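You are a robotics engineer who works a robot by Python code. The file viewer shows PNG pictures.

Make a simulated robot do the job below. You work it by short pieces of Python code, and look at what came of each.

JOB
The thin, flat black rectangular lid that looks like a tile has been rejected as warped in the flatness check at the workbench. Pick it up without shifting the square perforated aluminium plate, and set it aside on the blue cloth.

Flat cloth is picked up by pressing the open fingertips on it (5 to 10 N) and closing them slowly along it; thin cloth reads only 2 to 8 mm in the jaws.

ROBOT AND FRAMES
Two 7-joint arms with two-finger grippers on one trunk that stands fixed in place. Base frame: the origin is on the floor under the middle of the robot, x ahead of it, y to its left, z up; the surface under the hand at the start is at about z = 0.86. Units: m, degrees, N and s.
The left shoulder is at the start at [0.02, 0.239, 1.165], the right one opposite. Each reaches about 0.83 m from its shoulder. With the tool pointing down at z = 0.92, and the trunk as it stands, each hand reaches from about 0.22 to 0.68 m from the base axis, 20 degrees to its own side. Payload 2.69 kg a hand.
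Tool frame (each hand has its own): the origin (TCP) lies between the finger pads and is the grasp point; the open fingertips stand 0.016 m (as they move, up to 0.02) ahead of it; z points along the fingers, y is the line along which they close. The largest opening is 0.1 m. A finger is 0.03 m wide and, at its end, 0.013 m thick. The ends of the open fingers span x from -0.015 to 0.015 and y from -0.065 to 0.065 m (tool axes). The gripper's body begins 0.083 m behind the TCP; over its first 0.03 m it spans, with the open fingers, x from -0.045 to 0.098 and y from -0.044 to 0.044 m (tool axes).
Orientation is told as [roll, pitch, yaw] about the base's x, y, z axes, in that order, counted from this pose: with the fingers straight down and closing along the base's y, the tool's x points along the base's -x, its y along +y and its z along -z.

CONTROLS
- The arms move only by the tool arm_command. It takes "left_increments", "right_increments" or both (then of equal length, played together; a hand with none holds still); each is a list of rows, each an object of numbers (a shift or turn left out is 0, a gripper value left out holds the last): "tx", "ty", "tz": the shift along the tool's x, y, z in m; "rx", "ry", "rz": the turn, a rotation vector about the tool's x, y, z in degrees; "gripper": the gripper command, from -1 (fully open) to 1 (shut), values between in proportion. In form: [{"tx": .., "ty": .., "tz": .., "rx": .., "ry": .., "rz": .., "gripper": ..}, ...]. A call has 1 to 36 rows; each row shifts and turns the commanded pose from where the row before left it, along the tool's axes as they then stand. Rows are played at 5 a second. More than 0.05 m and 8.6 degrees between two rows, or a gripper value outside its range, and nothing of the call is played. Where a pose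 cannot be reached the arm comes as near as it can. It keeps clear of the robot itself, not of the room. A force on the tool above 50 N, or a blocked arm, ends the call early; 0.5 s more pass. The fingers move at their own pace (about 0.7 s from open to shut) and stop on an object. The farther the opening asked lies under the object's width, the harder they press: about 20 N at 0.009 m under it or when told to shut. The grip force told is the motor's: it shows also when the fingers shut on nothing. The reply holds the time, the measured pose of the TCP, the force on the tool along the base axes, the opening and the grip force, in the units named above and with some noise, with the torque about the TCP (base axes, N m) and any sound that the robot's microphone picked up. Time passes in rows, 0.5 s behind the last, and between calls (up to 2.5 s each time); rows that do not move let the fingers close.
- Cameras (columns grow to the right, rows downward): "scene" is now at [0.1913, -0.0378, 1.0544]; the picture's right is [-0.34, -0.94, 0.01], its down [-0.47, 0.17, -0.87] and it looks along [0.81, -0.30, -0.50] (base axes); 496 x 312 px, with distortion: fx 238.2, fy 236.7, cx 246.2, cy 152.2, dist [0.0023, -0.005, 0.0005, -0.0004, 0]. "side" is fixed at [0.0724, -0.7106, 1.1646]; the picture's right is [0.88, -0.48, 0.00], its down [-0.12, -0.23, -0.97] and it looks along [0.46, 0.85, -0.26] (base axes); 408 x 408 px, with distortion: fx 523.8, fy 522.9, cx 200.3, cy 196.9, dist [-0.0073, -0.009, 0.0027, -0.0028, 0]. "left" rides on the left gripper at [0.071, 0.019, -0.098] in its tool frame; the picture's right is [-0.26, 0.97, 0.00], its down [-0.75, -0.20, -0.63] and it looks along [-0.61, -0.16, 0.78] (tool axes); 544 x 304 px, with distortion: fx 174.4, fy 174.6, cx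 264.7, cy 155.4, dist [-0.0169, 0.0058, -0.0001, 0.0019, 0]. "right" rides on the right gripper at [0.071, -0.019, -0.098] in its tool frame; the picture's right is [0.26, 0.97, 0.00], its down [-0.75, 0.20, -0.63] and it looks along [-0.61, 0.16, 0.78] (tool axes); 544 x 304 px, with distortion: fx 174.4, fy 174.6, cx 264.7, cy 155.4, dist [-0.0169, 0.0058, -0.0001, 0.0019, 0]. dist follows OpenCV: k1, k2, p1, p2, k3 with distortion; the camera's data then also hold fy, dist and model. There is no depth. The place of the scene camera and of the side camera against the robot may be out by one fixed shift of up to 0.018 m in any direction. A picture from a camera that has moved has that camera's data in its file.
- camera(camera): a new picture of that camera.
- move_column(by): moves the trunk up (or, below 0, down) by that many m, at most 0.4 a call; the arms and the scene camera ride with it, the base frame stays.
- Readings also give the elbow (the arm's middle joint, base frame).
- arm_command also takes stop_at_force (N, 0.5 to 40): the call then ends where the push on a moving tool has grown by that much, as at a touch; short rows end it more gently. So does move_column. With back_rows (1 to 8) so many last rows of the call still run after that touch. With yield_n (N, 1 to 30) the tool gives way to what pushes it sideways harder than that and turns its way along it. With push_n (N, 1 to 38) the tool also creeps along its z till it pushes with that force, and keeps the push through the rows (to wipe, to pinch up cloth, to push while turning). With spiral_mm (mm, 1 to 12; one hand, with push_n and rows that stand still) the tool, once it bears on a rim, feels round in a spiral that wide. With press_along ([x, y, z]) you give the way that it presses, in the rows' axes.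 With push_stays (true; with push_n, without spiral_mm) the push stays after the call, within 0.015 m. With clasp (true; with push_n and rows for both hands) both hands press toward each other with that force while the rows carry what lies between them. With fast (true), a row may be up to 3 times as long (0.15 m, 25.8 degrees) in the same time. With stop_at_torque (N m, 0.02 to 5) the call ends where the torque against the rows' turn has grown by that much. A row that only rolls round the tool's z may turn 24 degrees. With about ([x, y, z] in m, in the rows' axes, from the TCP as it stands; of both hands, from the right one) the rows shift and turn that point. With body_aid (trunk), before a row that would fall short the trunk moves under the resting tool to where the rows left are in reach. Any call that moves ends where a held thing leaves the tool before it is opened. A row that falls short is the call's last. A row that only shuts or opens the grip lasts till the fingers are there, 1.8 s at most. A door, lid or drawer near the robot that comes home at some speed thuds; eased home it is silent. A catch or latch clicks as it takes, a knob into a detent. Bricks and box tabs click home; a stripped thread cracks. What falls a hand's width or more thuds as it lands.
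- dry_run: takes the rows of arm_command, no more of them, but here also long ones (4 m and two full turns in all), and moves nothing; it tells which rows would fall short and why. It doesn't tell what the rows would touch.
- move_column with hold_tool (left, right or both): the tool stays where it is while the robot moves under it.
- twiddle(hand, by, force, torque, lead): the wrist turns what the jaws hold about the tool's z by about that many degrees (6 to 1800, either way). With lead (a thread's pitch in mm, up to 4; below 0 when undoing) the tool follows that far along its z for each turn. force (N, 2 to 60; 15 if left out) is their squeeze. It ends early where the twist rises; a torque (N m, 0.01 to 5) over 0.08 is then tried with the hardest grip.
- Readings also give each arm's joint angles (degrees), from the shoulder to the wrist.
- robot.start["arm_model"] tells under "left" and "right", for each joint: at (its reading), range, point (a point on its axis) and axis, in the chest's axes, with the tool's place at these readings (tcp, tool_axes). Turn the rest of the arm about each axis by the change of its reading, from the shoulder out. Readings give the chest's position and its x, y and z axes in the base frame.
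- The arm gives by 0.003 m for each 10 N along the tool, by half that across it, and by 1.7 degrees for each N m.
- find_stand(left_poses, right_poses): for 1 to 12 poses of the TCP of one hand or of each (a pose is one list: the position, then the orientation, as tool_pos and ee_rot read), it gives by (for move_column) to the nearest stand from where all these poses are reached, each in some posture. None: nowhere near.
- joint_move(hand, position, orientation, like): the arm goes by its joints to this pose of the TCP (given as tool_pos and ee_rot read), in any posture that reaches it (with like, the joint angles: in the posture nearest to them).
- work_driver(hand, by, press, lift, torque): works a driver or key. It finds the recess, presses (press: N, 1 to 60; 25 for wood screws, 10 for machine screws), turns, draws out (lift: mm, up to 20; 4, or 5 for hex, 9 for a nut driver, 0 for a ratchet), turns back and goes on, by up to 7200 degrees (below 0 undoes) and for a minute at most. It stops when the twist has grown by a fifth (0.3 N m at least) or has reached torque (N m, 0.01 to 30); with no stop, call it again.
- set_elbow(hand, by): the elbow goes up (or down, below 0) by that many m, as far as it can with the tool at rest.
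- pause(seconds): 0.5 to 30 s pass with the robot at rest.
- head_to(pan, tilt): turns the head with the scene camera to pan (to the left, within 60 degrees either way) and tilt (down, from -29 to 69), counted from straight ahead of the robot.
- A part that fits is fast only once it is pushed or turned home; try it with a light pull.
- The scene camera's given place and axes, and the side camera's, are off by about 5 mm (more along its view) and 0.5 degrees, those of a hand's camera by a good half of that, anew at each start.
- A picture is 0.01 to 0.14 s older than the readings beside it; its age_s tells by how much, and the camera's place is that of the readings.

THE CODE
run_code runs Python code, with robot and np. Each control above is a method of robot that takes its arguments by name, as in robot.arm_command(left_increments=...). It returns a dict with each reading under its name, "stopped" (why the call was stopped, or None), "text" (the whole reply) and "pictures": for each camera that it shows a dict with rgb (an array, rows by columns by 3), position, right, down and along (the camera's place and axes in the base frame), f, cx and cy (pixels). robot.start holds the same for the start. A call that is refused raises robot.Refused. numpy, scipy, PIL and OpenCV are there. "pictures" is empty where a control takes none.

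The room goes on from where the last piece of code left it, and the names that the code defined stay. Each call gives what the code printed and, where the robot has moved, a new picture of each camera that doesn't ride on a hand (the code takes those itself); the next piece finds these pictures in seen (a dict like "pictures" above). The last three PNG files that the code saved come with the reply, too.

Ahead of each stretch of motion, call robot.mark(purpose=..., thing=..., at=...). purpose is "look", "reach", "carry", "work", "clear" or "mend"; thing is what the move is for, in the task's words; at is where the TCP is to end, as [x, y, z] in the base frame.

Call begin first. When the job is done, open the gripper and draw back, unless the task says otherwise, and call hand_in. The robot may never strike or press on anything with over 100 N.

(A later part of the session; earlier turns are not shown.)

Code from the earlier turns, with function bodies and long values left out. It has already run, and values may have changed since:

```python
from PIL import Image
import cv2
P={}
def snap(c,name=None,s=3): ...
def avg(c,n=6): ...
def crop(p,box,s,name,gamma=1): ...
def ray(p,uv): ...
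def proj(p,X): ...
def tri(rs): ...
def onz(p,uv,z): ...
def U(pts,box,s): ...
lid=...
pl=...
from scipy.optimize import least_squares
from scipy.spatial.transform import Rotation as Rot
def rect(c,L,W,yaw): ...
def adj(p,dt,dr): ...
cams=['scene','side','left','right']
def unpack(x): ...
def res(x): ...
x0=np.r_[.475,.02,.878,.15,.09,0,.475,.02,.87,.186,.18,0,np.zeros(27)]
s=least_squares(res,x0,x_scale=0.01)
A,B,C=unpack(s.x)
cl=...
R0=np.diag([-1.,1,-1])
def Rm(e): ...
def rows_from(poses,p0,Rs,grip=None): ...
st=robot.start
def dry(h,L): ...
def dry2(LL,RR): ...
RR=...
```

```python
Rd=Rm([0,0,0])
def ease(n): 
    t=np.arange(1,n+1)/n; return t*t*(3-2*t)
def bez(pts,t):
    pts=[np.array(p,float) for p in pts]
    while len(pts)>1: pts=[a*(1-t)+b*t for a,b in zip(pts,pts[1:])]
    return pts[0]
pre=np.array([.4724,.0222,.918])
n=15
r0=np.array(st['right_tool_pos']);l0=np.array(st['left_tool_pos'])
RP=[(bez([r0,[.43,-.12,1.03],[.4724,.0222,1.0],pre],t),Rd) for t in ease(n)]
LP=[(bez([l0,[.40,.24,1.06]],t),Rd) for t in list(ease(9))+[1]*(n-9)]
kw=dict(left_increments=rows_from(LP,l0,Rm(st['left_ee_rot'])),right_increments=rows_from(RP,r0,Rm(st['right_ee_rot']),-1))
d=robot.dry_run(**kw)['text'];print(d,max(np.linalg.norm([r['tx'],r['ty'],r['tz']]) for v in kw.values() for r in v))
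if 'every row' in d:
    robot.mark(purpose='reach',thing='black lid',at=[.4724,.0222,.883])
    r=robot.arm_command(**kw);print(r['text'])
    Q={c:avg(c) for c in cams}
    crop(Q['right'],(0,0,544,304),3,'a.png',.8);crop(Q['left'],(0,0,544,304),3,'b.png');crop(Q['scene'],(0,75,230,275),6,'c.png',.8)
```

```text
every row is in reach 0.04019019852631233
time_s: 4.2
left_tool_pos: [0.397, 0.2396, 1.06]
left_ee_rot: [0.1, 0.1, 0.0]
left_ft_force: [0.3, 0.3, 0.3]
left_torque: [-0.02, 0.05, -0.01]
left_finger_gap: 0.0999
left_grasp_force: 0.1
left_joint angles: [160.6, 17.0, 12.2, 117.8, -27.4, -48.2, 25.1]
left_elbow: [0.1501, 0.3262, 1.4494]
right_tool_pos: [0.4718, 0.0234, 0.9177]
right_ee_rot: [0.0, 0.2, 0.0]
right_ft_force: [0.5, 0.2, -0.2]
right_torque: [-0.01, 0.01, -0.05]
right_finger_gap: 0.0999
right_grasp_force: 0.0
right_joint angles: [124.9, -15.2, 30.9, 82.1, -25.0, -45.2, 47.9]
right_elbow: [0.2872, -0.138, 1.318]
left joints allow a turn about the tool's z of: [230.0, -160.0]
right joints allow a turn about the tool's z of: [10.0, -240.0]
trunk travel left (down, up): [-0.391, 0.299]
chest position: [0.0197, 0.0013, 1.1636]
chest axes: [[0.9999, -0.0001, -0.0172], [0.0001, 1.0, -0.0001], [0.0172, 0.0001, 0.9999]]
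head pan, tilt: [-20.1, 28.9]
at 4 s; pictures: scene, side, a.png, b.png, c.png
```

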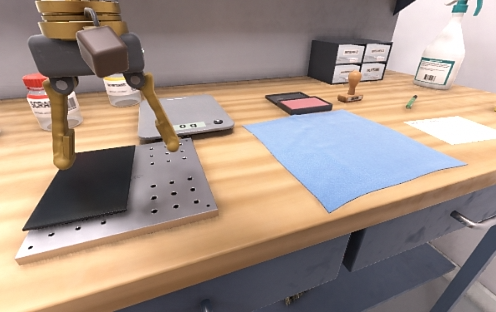

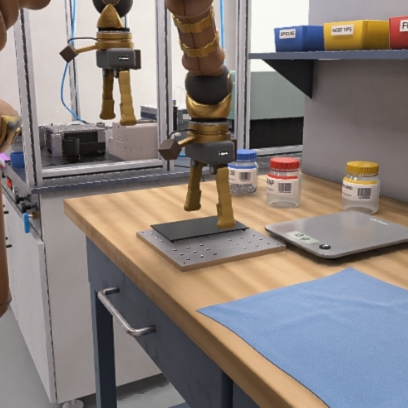

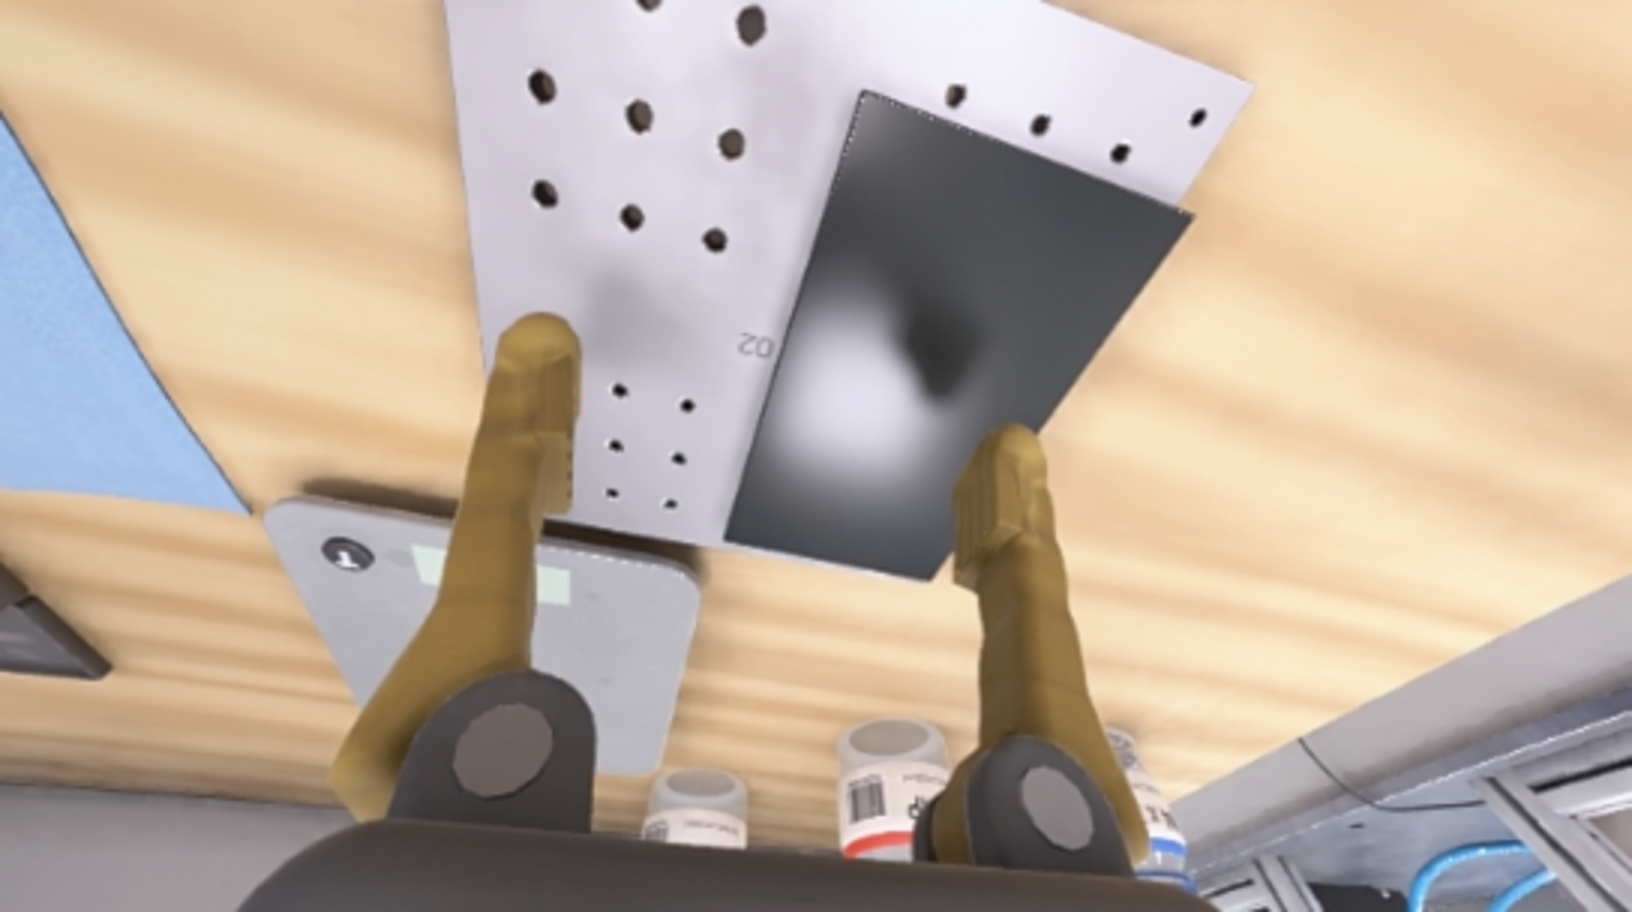

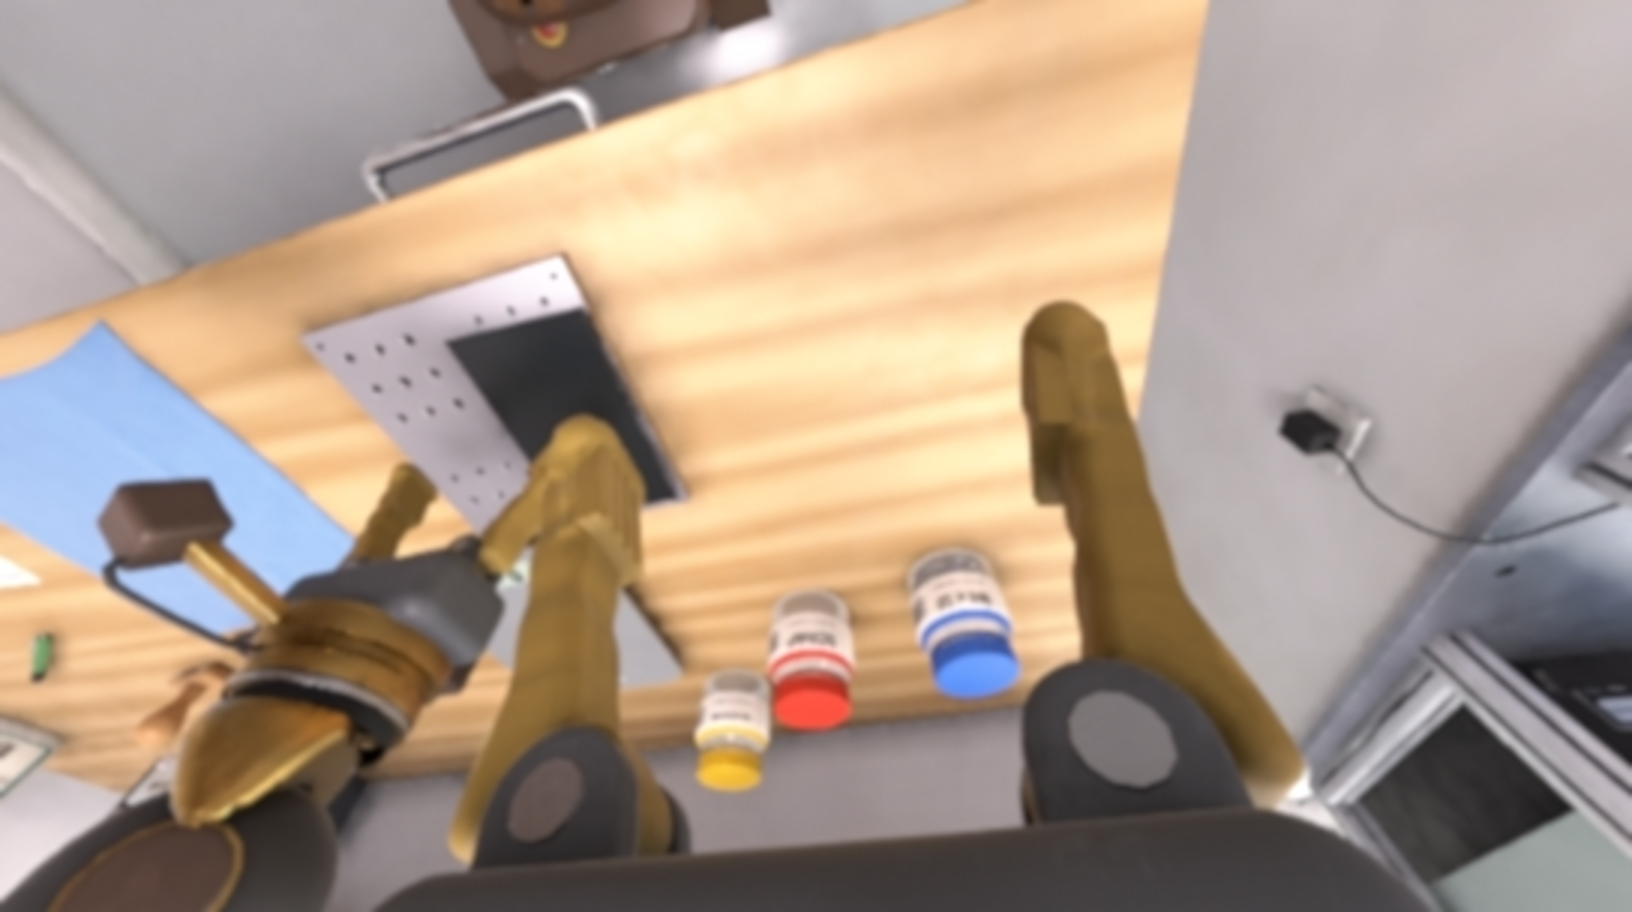

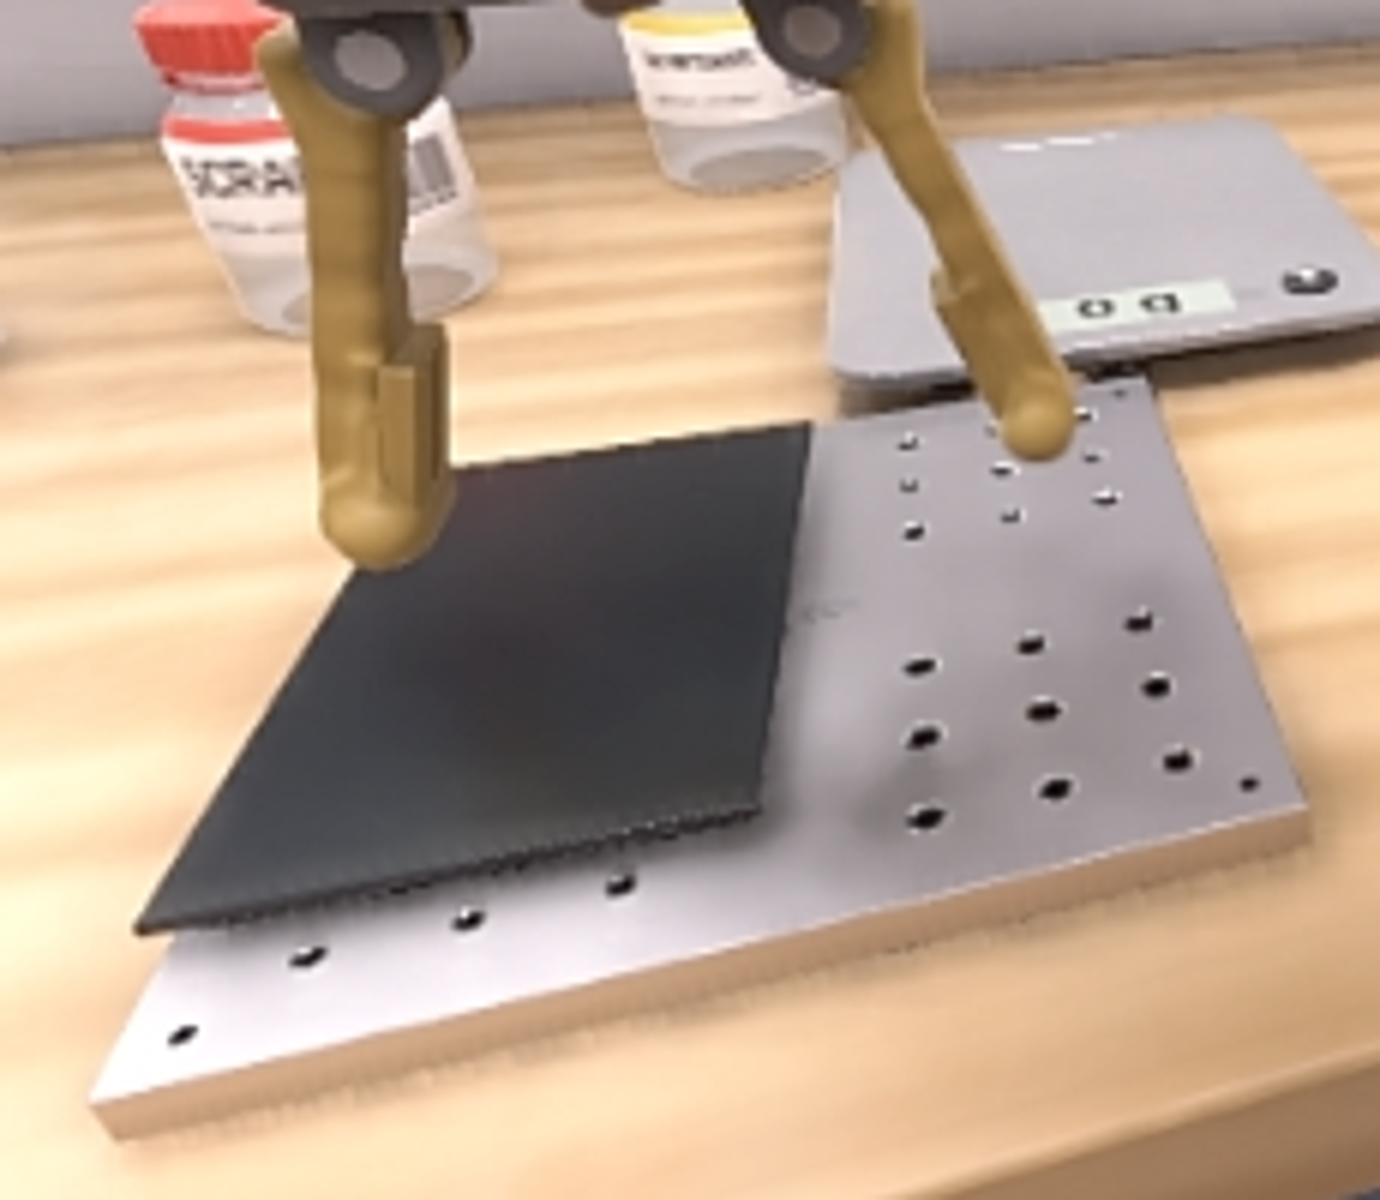

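```python
Q2={c:avg(c,3) for c in ['scene','right']}
print([np.abs(Q2[c]['rgb'].astype(float)-Q[c]['rgb']).mean() for c in Q2])
crop(Q['side'],(130,180,295,280),10,'a.png',0.7)
crop(Q['left'],(90,75,240,185),10,'b.png',0.8)
crop(Q['right'],(220,10,430,205),6,'c.png',0.8)
for c in cams: print(c,Q[c]['position'],P[c]['position'])
```

```text
[np.float64(0.4250305865729253), np.float64(0.7753321723426213)]
scene [ 0.1913 -0.0376  1.0544] [ 0.1913 -0.0378  1.0544]
side [ 0.0724 -0.7106  1.1646] [ 0.0724 -0.7106  1.1646]
left [0.3256 0.2577 1.1592] [0.3598 0.0272 1.1578]
right [0.4021 0.0042 1.0166] [ 0.3056 -0.2807  1.187 ]
at 4 s; pictures: a.png, b.png, c.png
```

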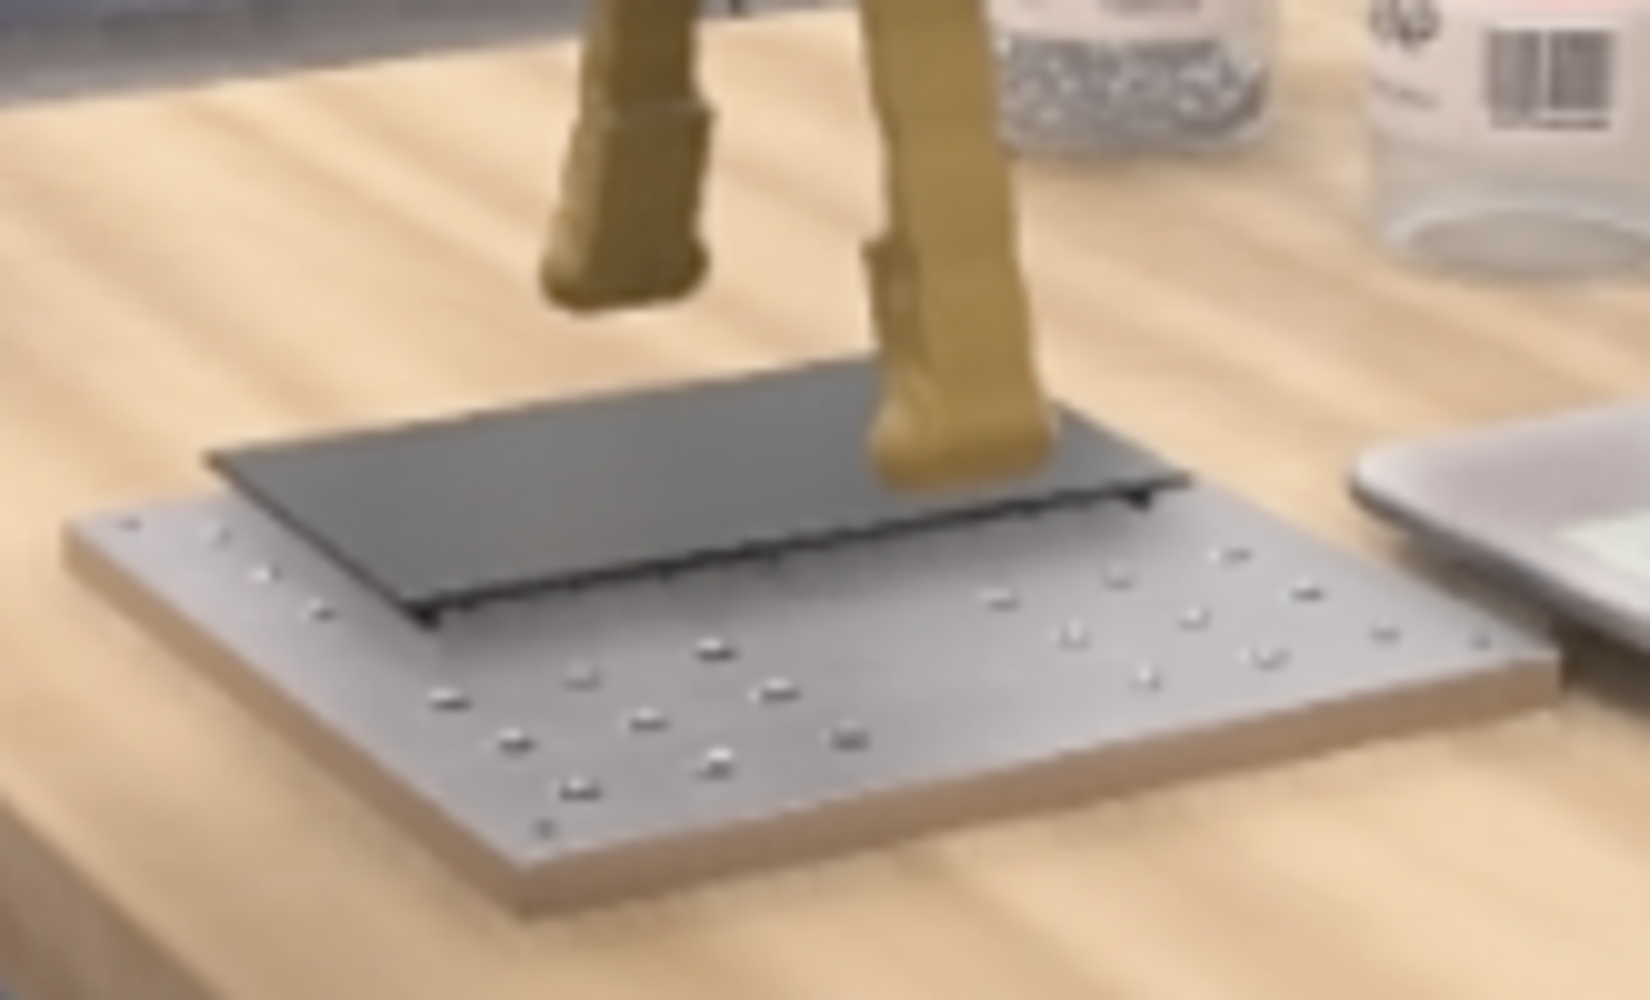

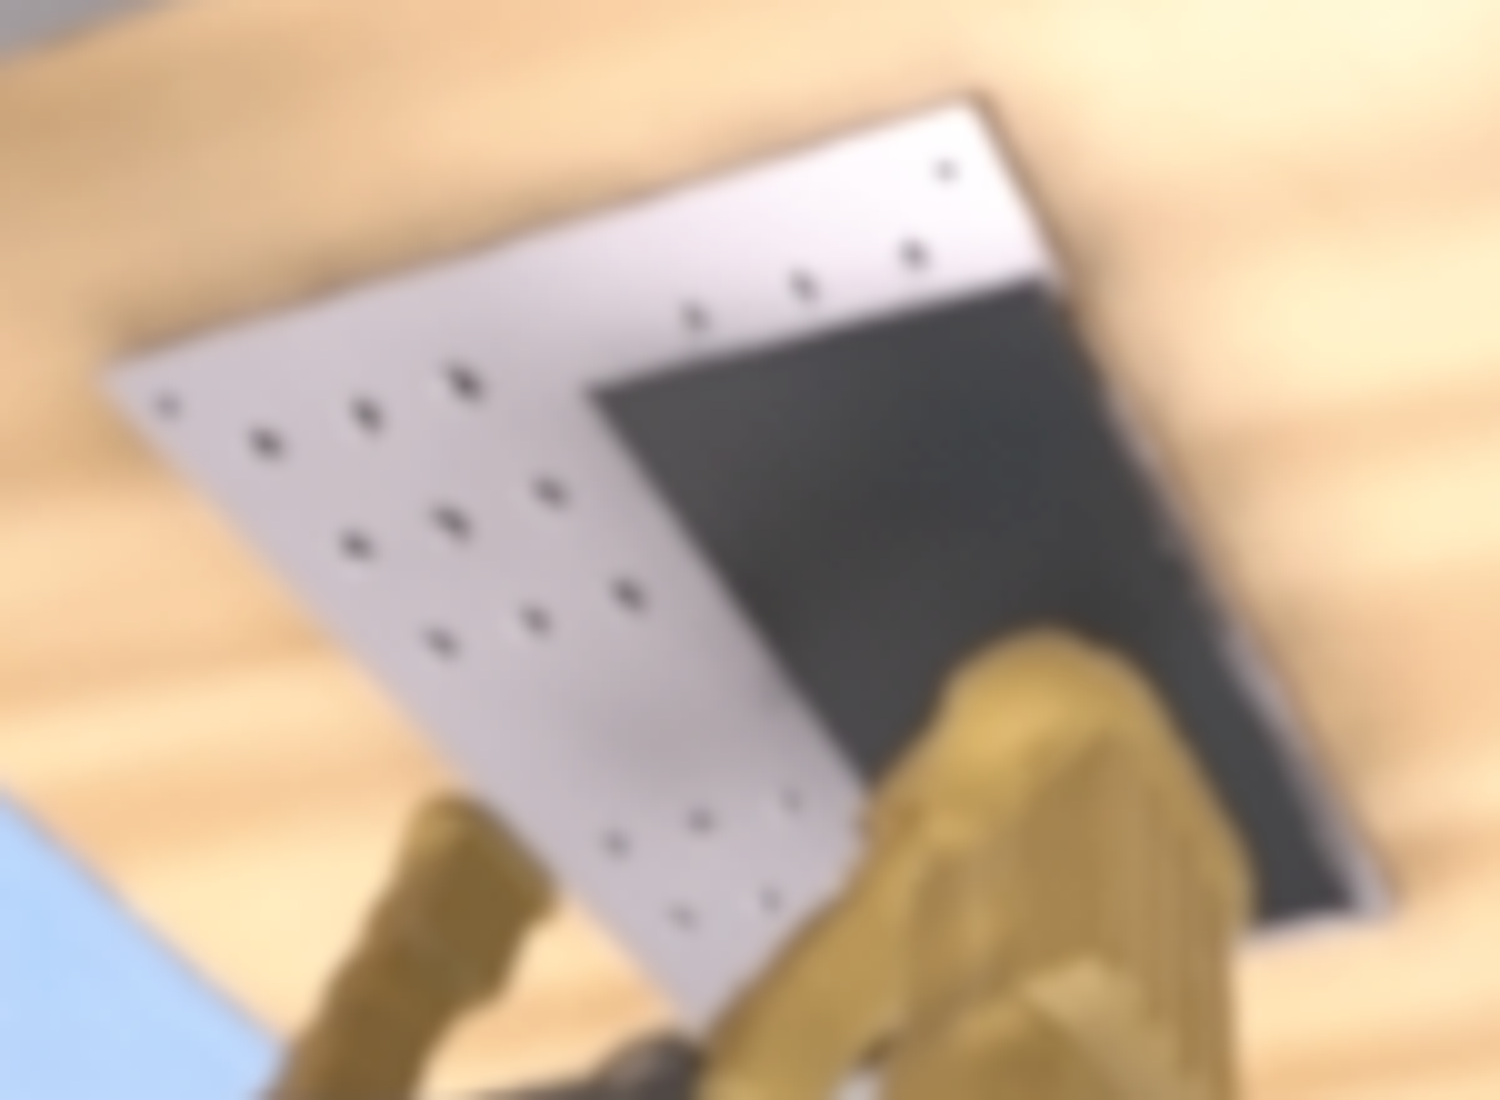

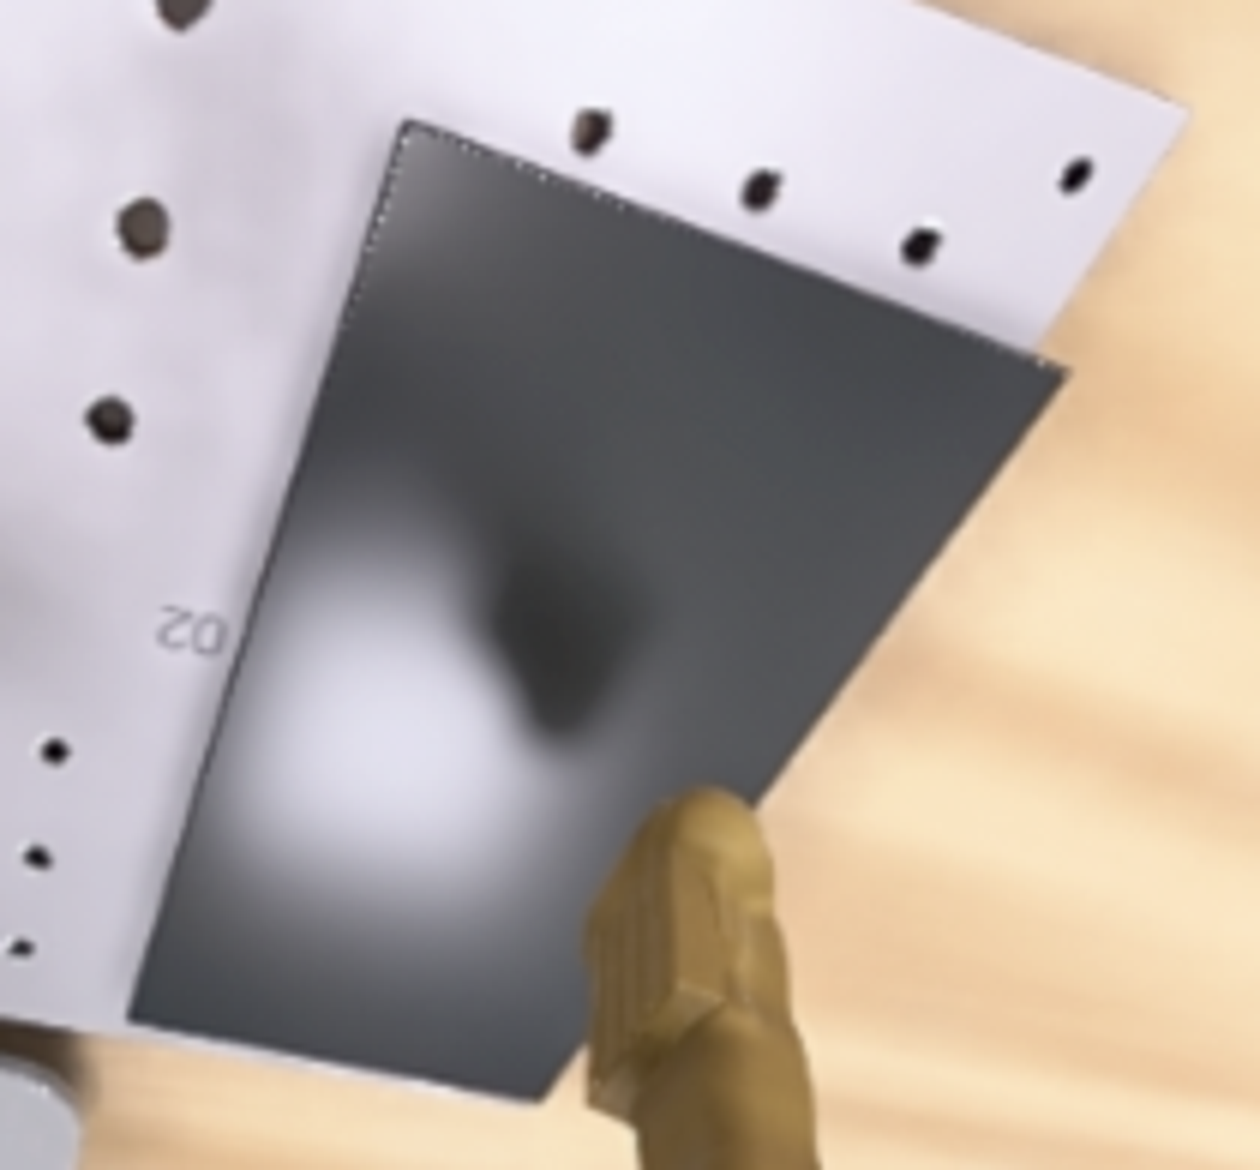

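```python
def UN(pts,box,s): return [None if p is None else U([p],box,s)[0] for p in pts]
lid2={'scene':UN([(135,922),(761,804),(812,421),None],(0,75),6),
'side':UN([(203,454),(411,605),(1190,476),None],(130,180),10),
'left':UN([(1045,274),(582,390),None,(1360,910)],(90,75),10),
'right':UN([(1072,371),(404,120),(127,1021),(541,1104)],(220,10),6)}
pl2={'scene':UN([(89,1101),(1306,803),(1147,377),None],(0,75),6),
'side':UN([(62,523),(523,869),(1560,654),None],(130,180),10),
'left':UN([(970,95),(95,375),None,(1393,915)],(90,75),10),
'right':UN([(1194,109),None,None,None],(220,10),6)}
def CC(x,PP):
    return {c:adj(PP[c],x[12+6*i:15+6*i]+(x[36:39] if i<2 else 0),x[15+6*i:18+6*i]) for i,c in enumerate(cams)}
def res2(x):
    r=list(res(x[:39]));C2=CC(x,Q)
    for D,X in((lid2,rect(np.r_[x[39:41],x[2]],x[3],x[4],x[41])),(pl2,rect(x[6:9],*x[9:12]))):
        for c in cams:
            uv=proj(C2[c],X)
            for i in range(4):
                if D[c][i] is not None: r+=list((uv[i]-D[c][i])/0.5)
    return np.array(r)
s2=least_squares(res2,np.r_[s.x,.48,.06,0],x_scale=.01);x=s2.x
print(s2.cost,x[:12],x[39:],np.degrees(x[41]));print(x[12:36].reshape(4,6),x[36:39])
sd=np.sqrt(np.diag(np.linalg.inv(s2.jac.T@s2.jac)));print(sd[:12],sd[39:])
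C2=CC(x,Q)
tp=np.array(r['right_tool_pos']);Rt=Rm(r['right_ee_rot'])
def overlay(p,box,s,name,X,g=.8):
    crop(p,box,s,name,g);im=np.array(Image.open(name))
    for u,v in proj(p,X): cv2.circle(im,(int((u+.5-box[0])*s),int((v+.5-box[1])*s)),4,(255,0,0),-1)
    Image.fromarray(im).save(name)
X=np.array([tp+Rt@np.array([a,b,c]) for a in(-.015,.015) for b,c in((-.065,.0095),(-.052,.0095),(-.0585,.016),(.065,.0095),(.052,.0095),(.0585,.016))])
overlay(C2['scene'],(30,100,200,190),9,'a.png',X);overlay(C2['side'],(160,170,260,250),12,'b.png',X);overlay(C2['right'],(140,80,380,210),6,'c.png',X)
# near ends of the fingertip rolls
for a,b,c in(((378,520),(1017,455),None),((1037,423),(538,355),None)):
    Xf,e=tri([ray(C2['scene'],U([a],(0,75),6)[0]),ray(C2['right'],U([b],(0,0),3)[0])]);print(Rt.T@(Xf-tp),e)
```

```text
20.773085225247424 [0.4723 0.0216 0.8777 0.1478 0.0885 0.0006 0.4724 0.0216 0.8697 0.1854
 0.1781 0.0013] [ 0.479   0.0648 -0.0298] -1.7095647787060282
[[-0.0009  0.0002  0.0005 -0.0014 -0.0012 -0.0027]
 [ 0.0005  0.0016 -0.0014  0.0026  0.0018  0.0022]
 [ 0.0021 -0.0025  0.0003  0.0003 -0.0017 -0.0001]
 [-0.002   0.002  -0.      0.0058 -0.004   0.0006]] [-0.0021  0.009  -0.0046]
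[0.0017 0.0016 0.0017 0.0006 0.0004 0.0031 0.0017 0.0016 0.0017 0.0007
 0.0006 0.0021] [0.0017 0.0016 0.0028]
[0.0074 0.0587 0.0059] [0.0001, 0.0001]
[ 0.0052 -0.0577  0.0072] [0.0006, 0.0006]
at 4 s; pictures: a.png, b.png, c.png
```

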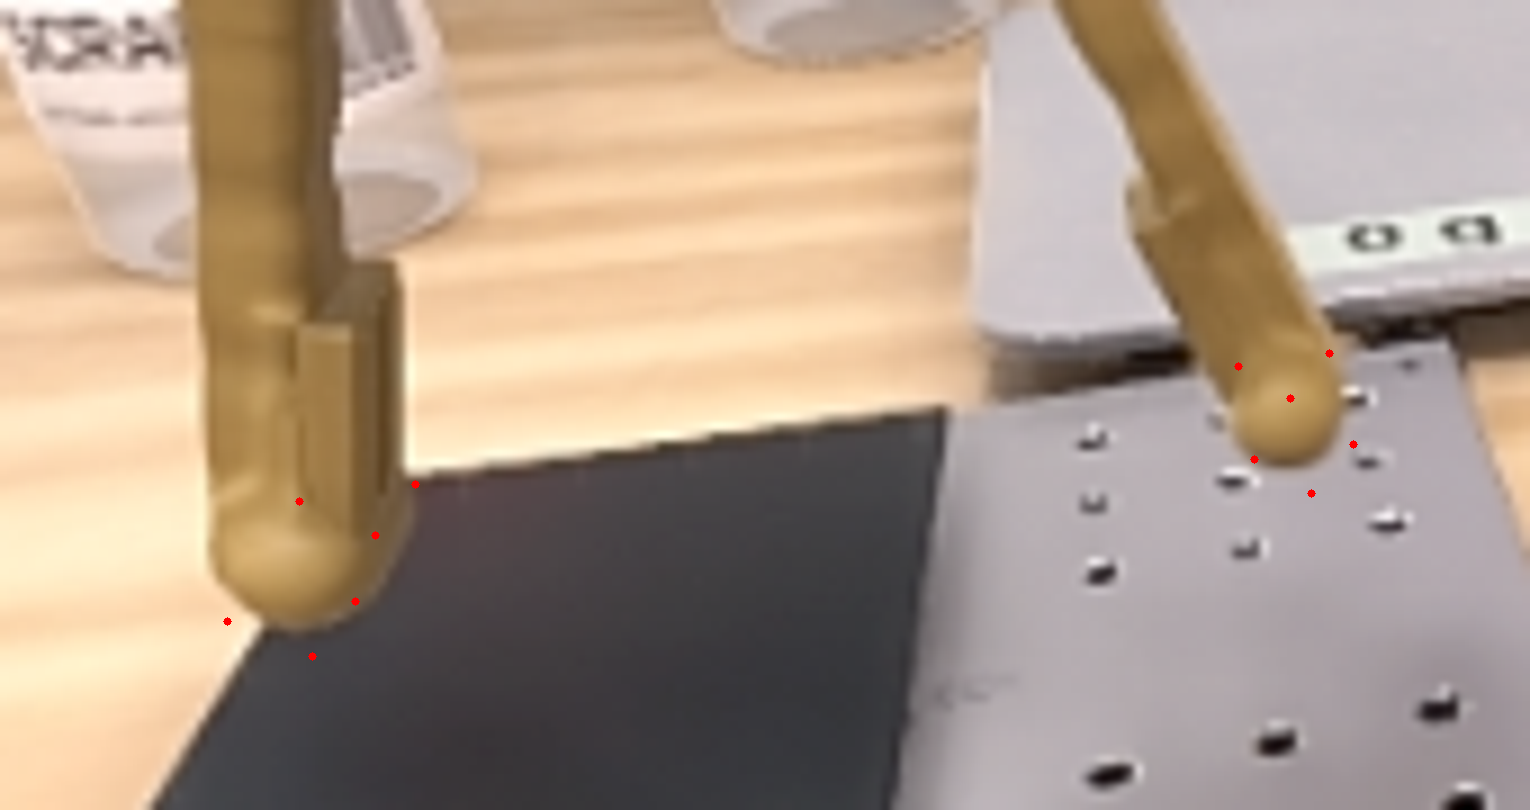

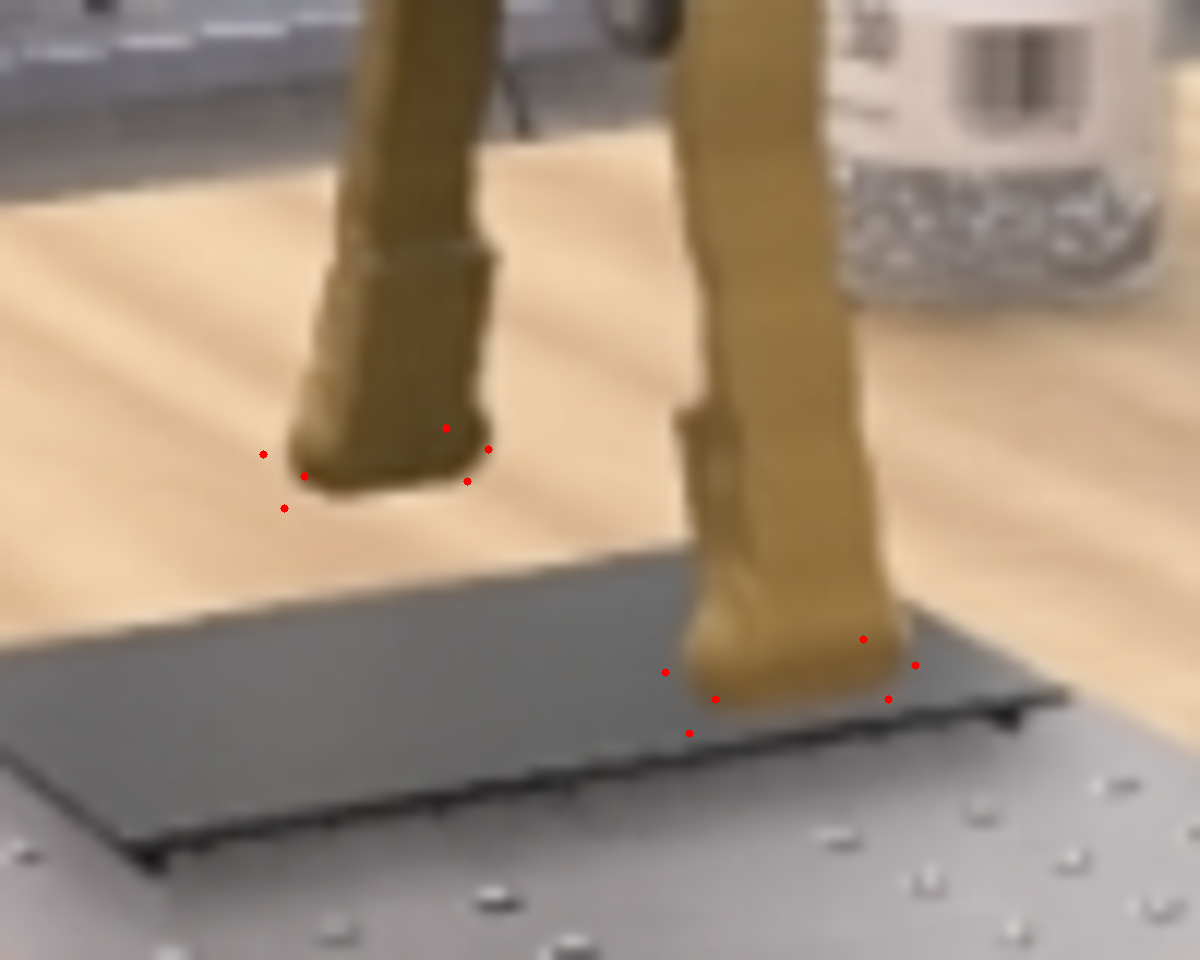

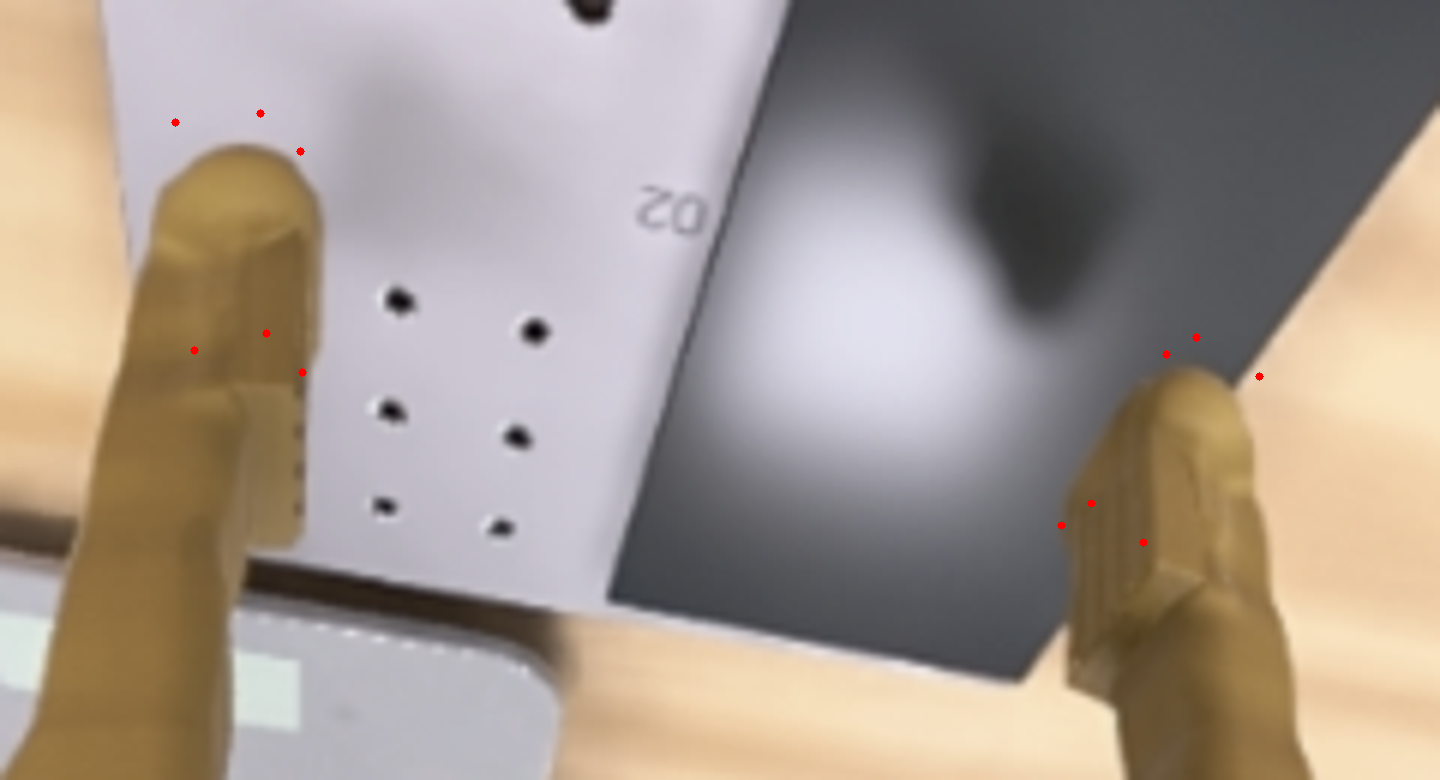

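```python
g=np.array([.478,.0643,.899]);yaw=-1.7;Rg=Rm([0,0,yaw])
n=7
RP=[(bez([pre,[g[0],g[1],.916],g],t),Rm([0,0,yaw*t])) for t in ease(n)]
rows=rows_from(RP,pre,Rd)
test=rows_from(RP+[([g[0],g[1],.88],Rg),([g[0],g[1],.93],Rg),([.478,-.31,.93],Rg),([.478,-.31,.872],Rg)],pre,Rd)
d=robot.dry_run(right_increments=test)['text'];print(d)
if 'every row' in d:
    robot.mark(purpose='reach',thing='black lid',at=[.478,.0643,.885])
    r=robot.arm_command(right_increments=rows);print(r['text'])
    Q3={c:avg(c,4) for c in cams};C3=CC(x,Q3);XL=rect(np.r_[x[39:41],x[2]],x[3],x[4],x[41])
    overlay(C3['right'],(140,0,400,230),5,'a.png',XL);overlay(C3['side'],(130,180,295,280),8,'b.png',XL);overlay(C3['scene'],(0,100,230,275),6,'c.png',XL)
```

```text
every row is in reach
time_s: 6.1
left_tool_pos: [0.397, 0.2395, 1.0601]
left_ee_rot: [0.1, 0.1, 0.0]
left_ft_force: [0.2, -0.2, 0.5]
left_torque: [0.01, 0.03, -0.04]
left_finger_gap: 0.0999
left_grasp_force: 0.0
left_joint angles: [160.7, 17.1, 12.2, 117.8, -27.4, -48.4, 25.0]
left_elbow: [0.1503, 0.3268, 1.449]
right_tool_pos: [0.4775, 0.0646, 0.8988]
right_ee_rot: [0.1, 0.1, -1.6]
right_ft_force: [-0.4, 0.3, 0.3]
right_torque: [-0.03, -0.01, -0.03]
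right_finger_gap: 0.0999
right_grasp_force: 0.0
right_joint angles: [116.2, -16.3, 38.0, 72.4, -36.4, -51.2, 57.8]
right_elbow: [0.3035, -0.1296, 1.2792]
right joints allow a turn about the tool's z of: [10.0, -240.0]
trunk travel left (down, up): [-0.391, 0.299]
chest position: [0.0201, -0.0, 1.1641]
chest axes: [[0.9999, -0.0001, -0.0172], [0.0001, 1.0, 0.0], [0.0172, 0.0, 0.9999]]
head pan, tilt: [-20.1, 28.9]
at 6 s; pictures: scene, side, a.png, b.png, c.png
```

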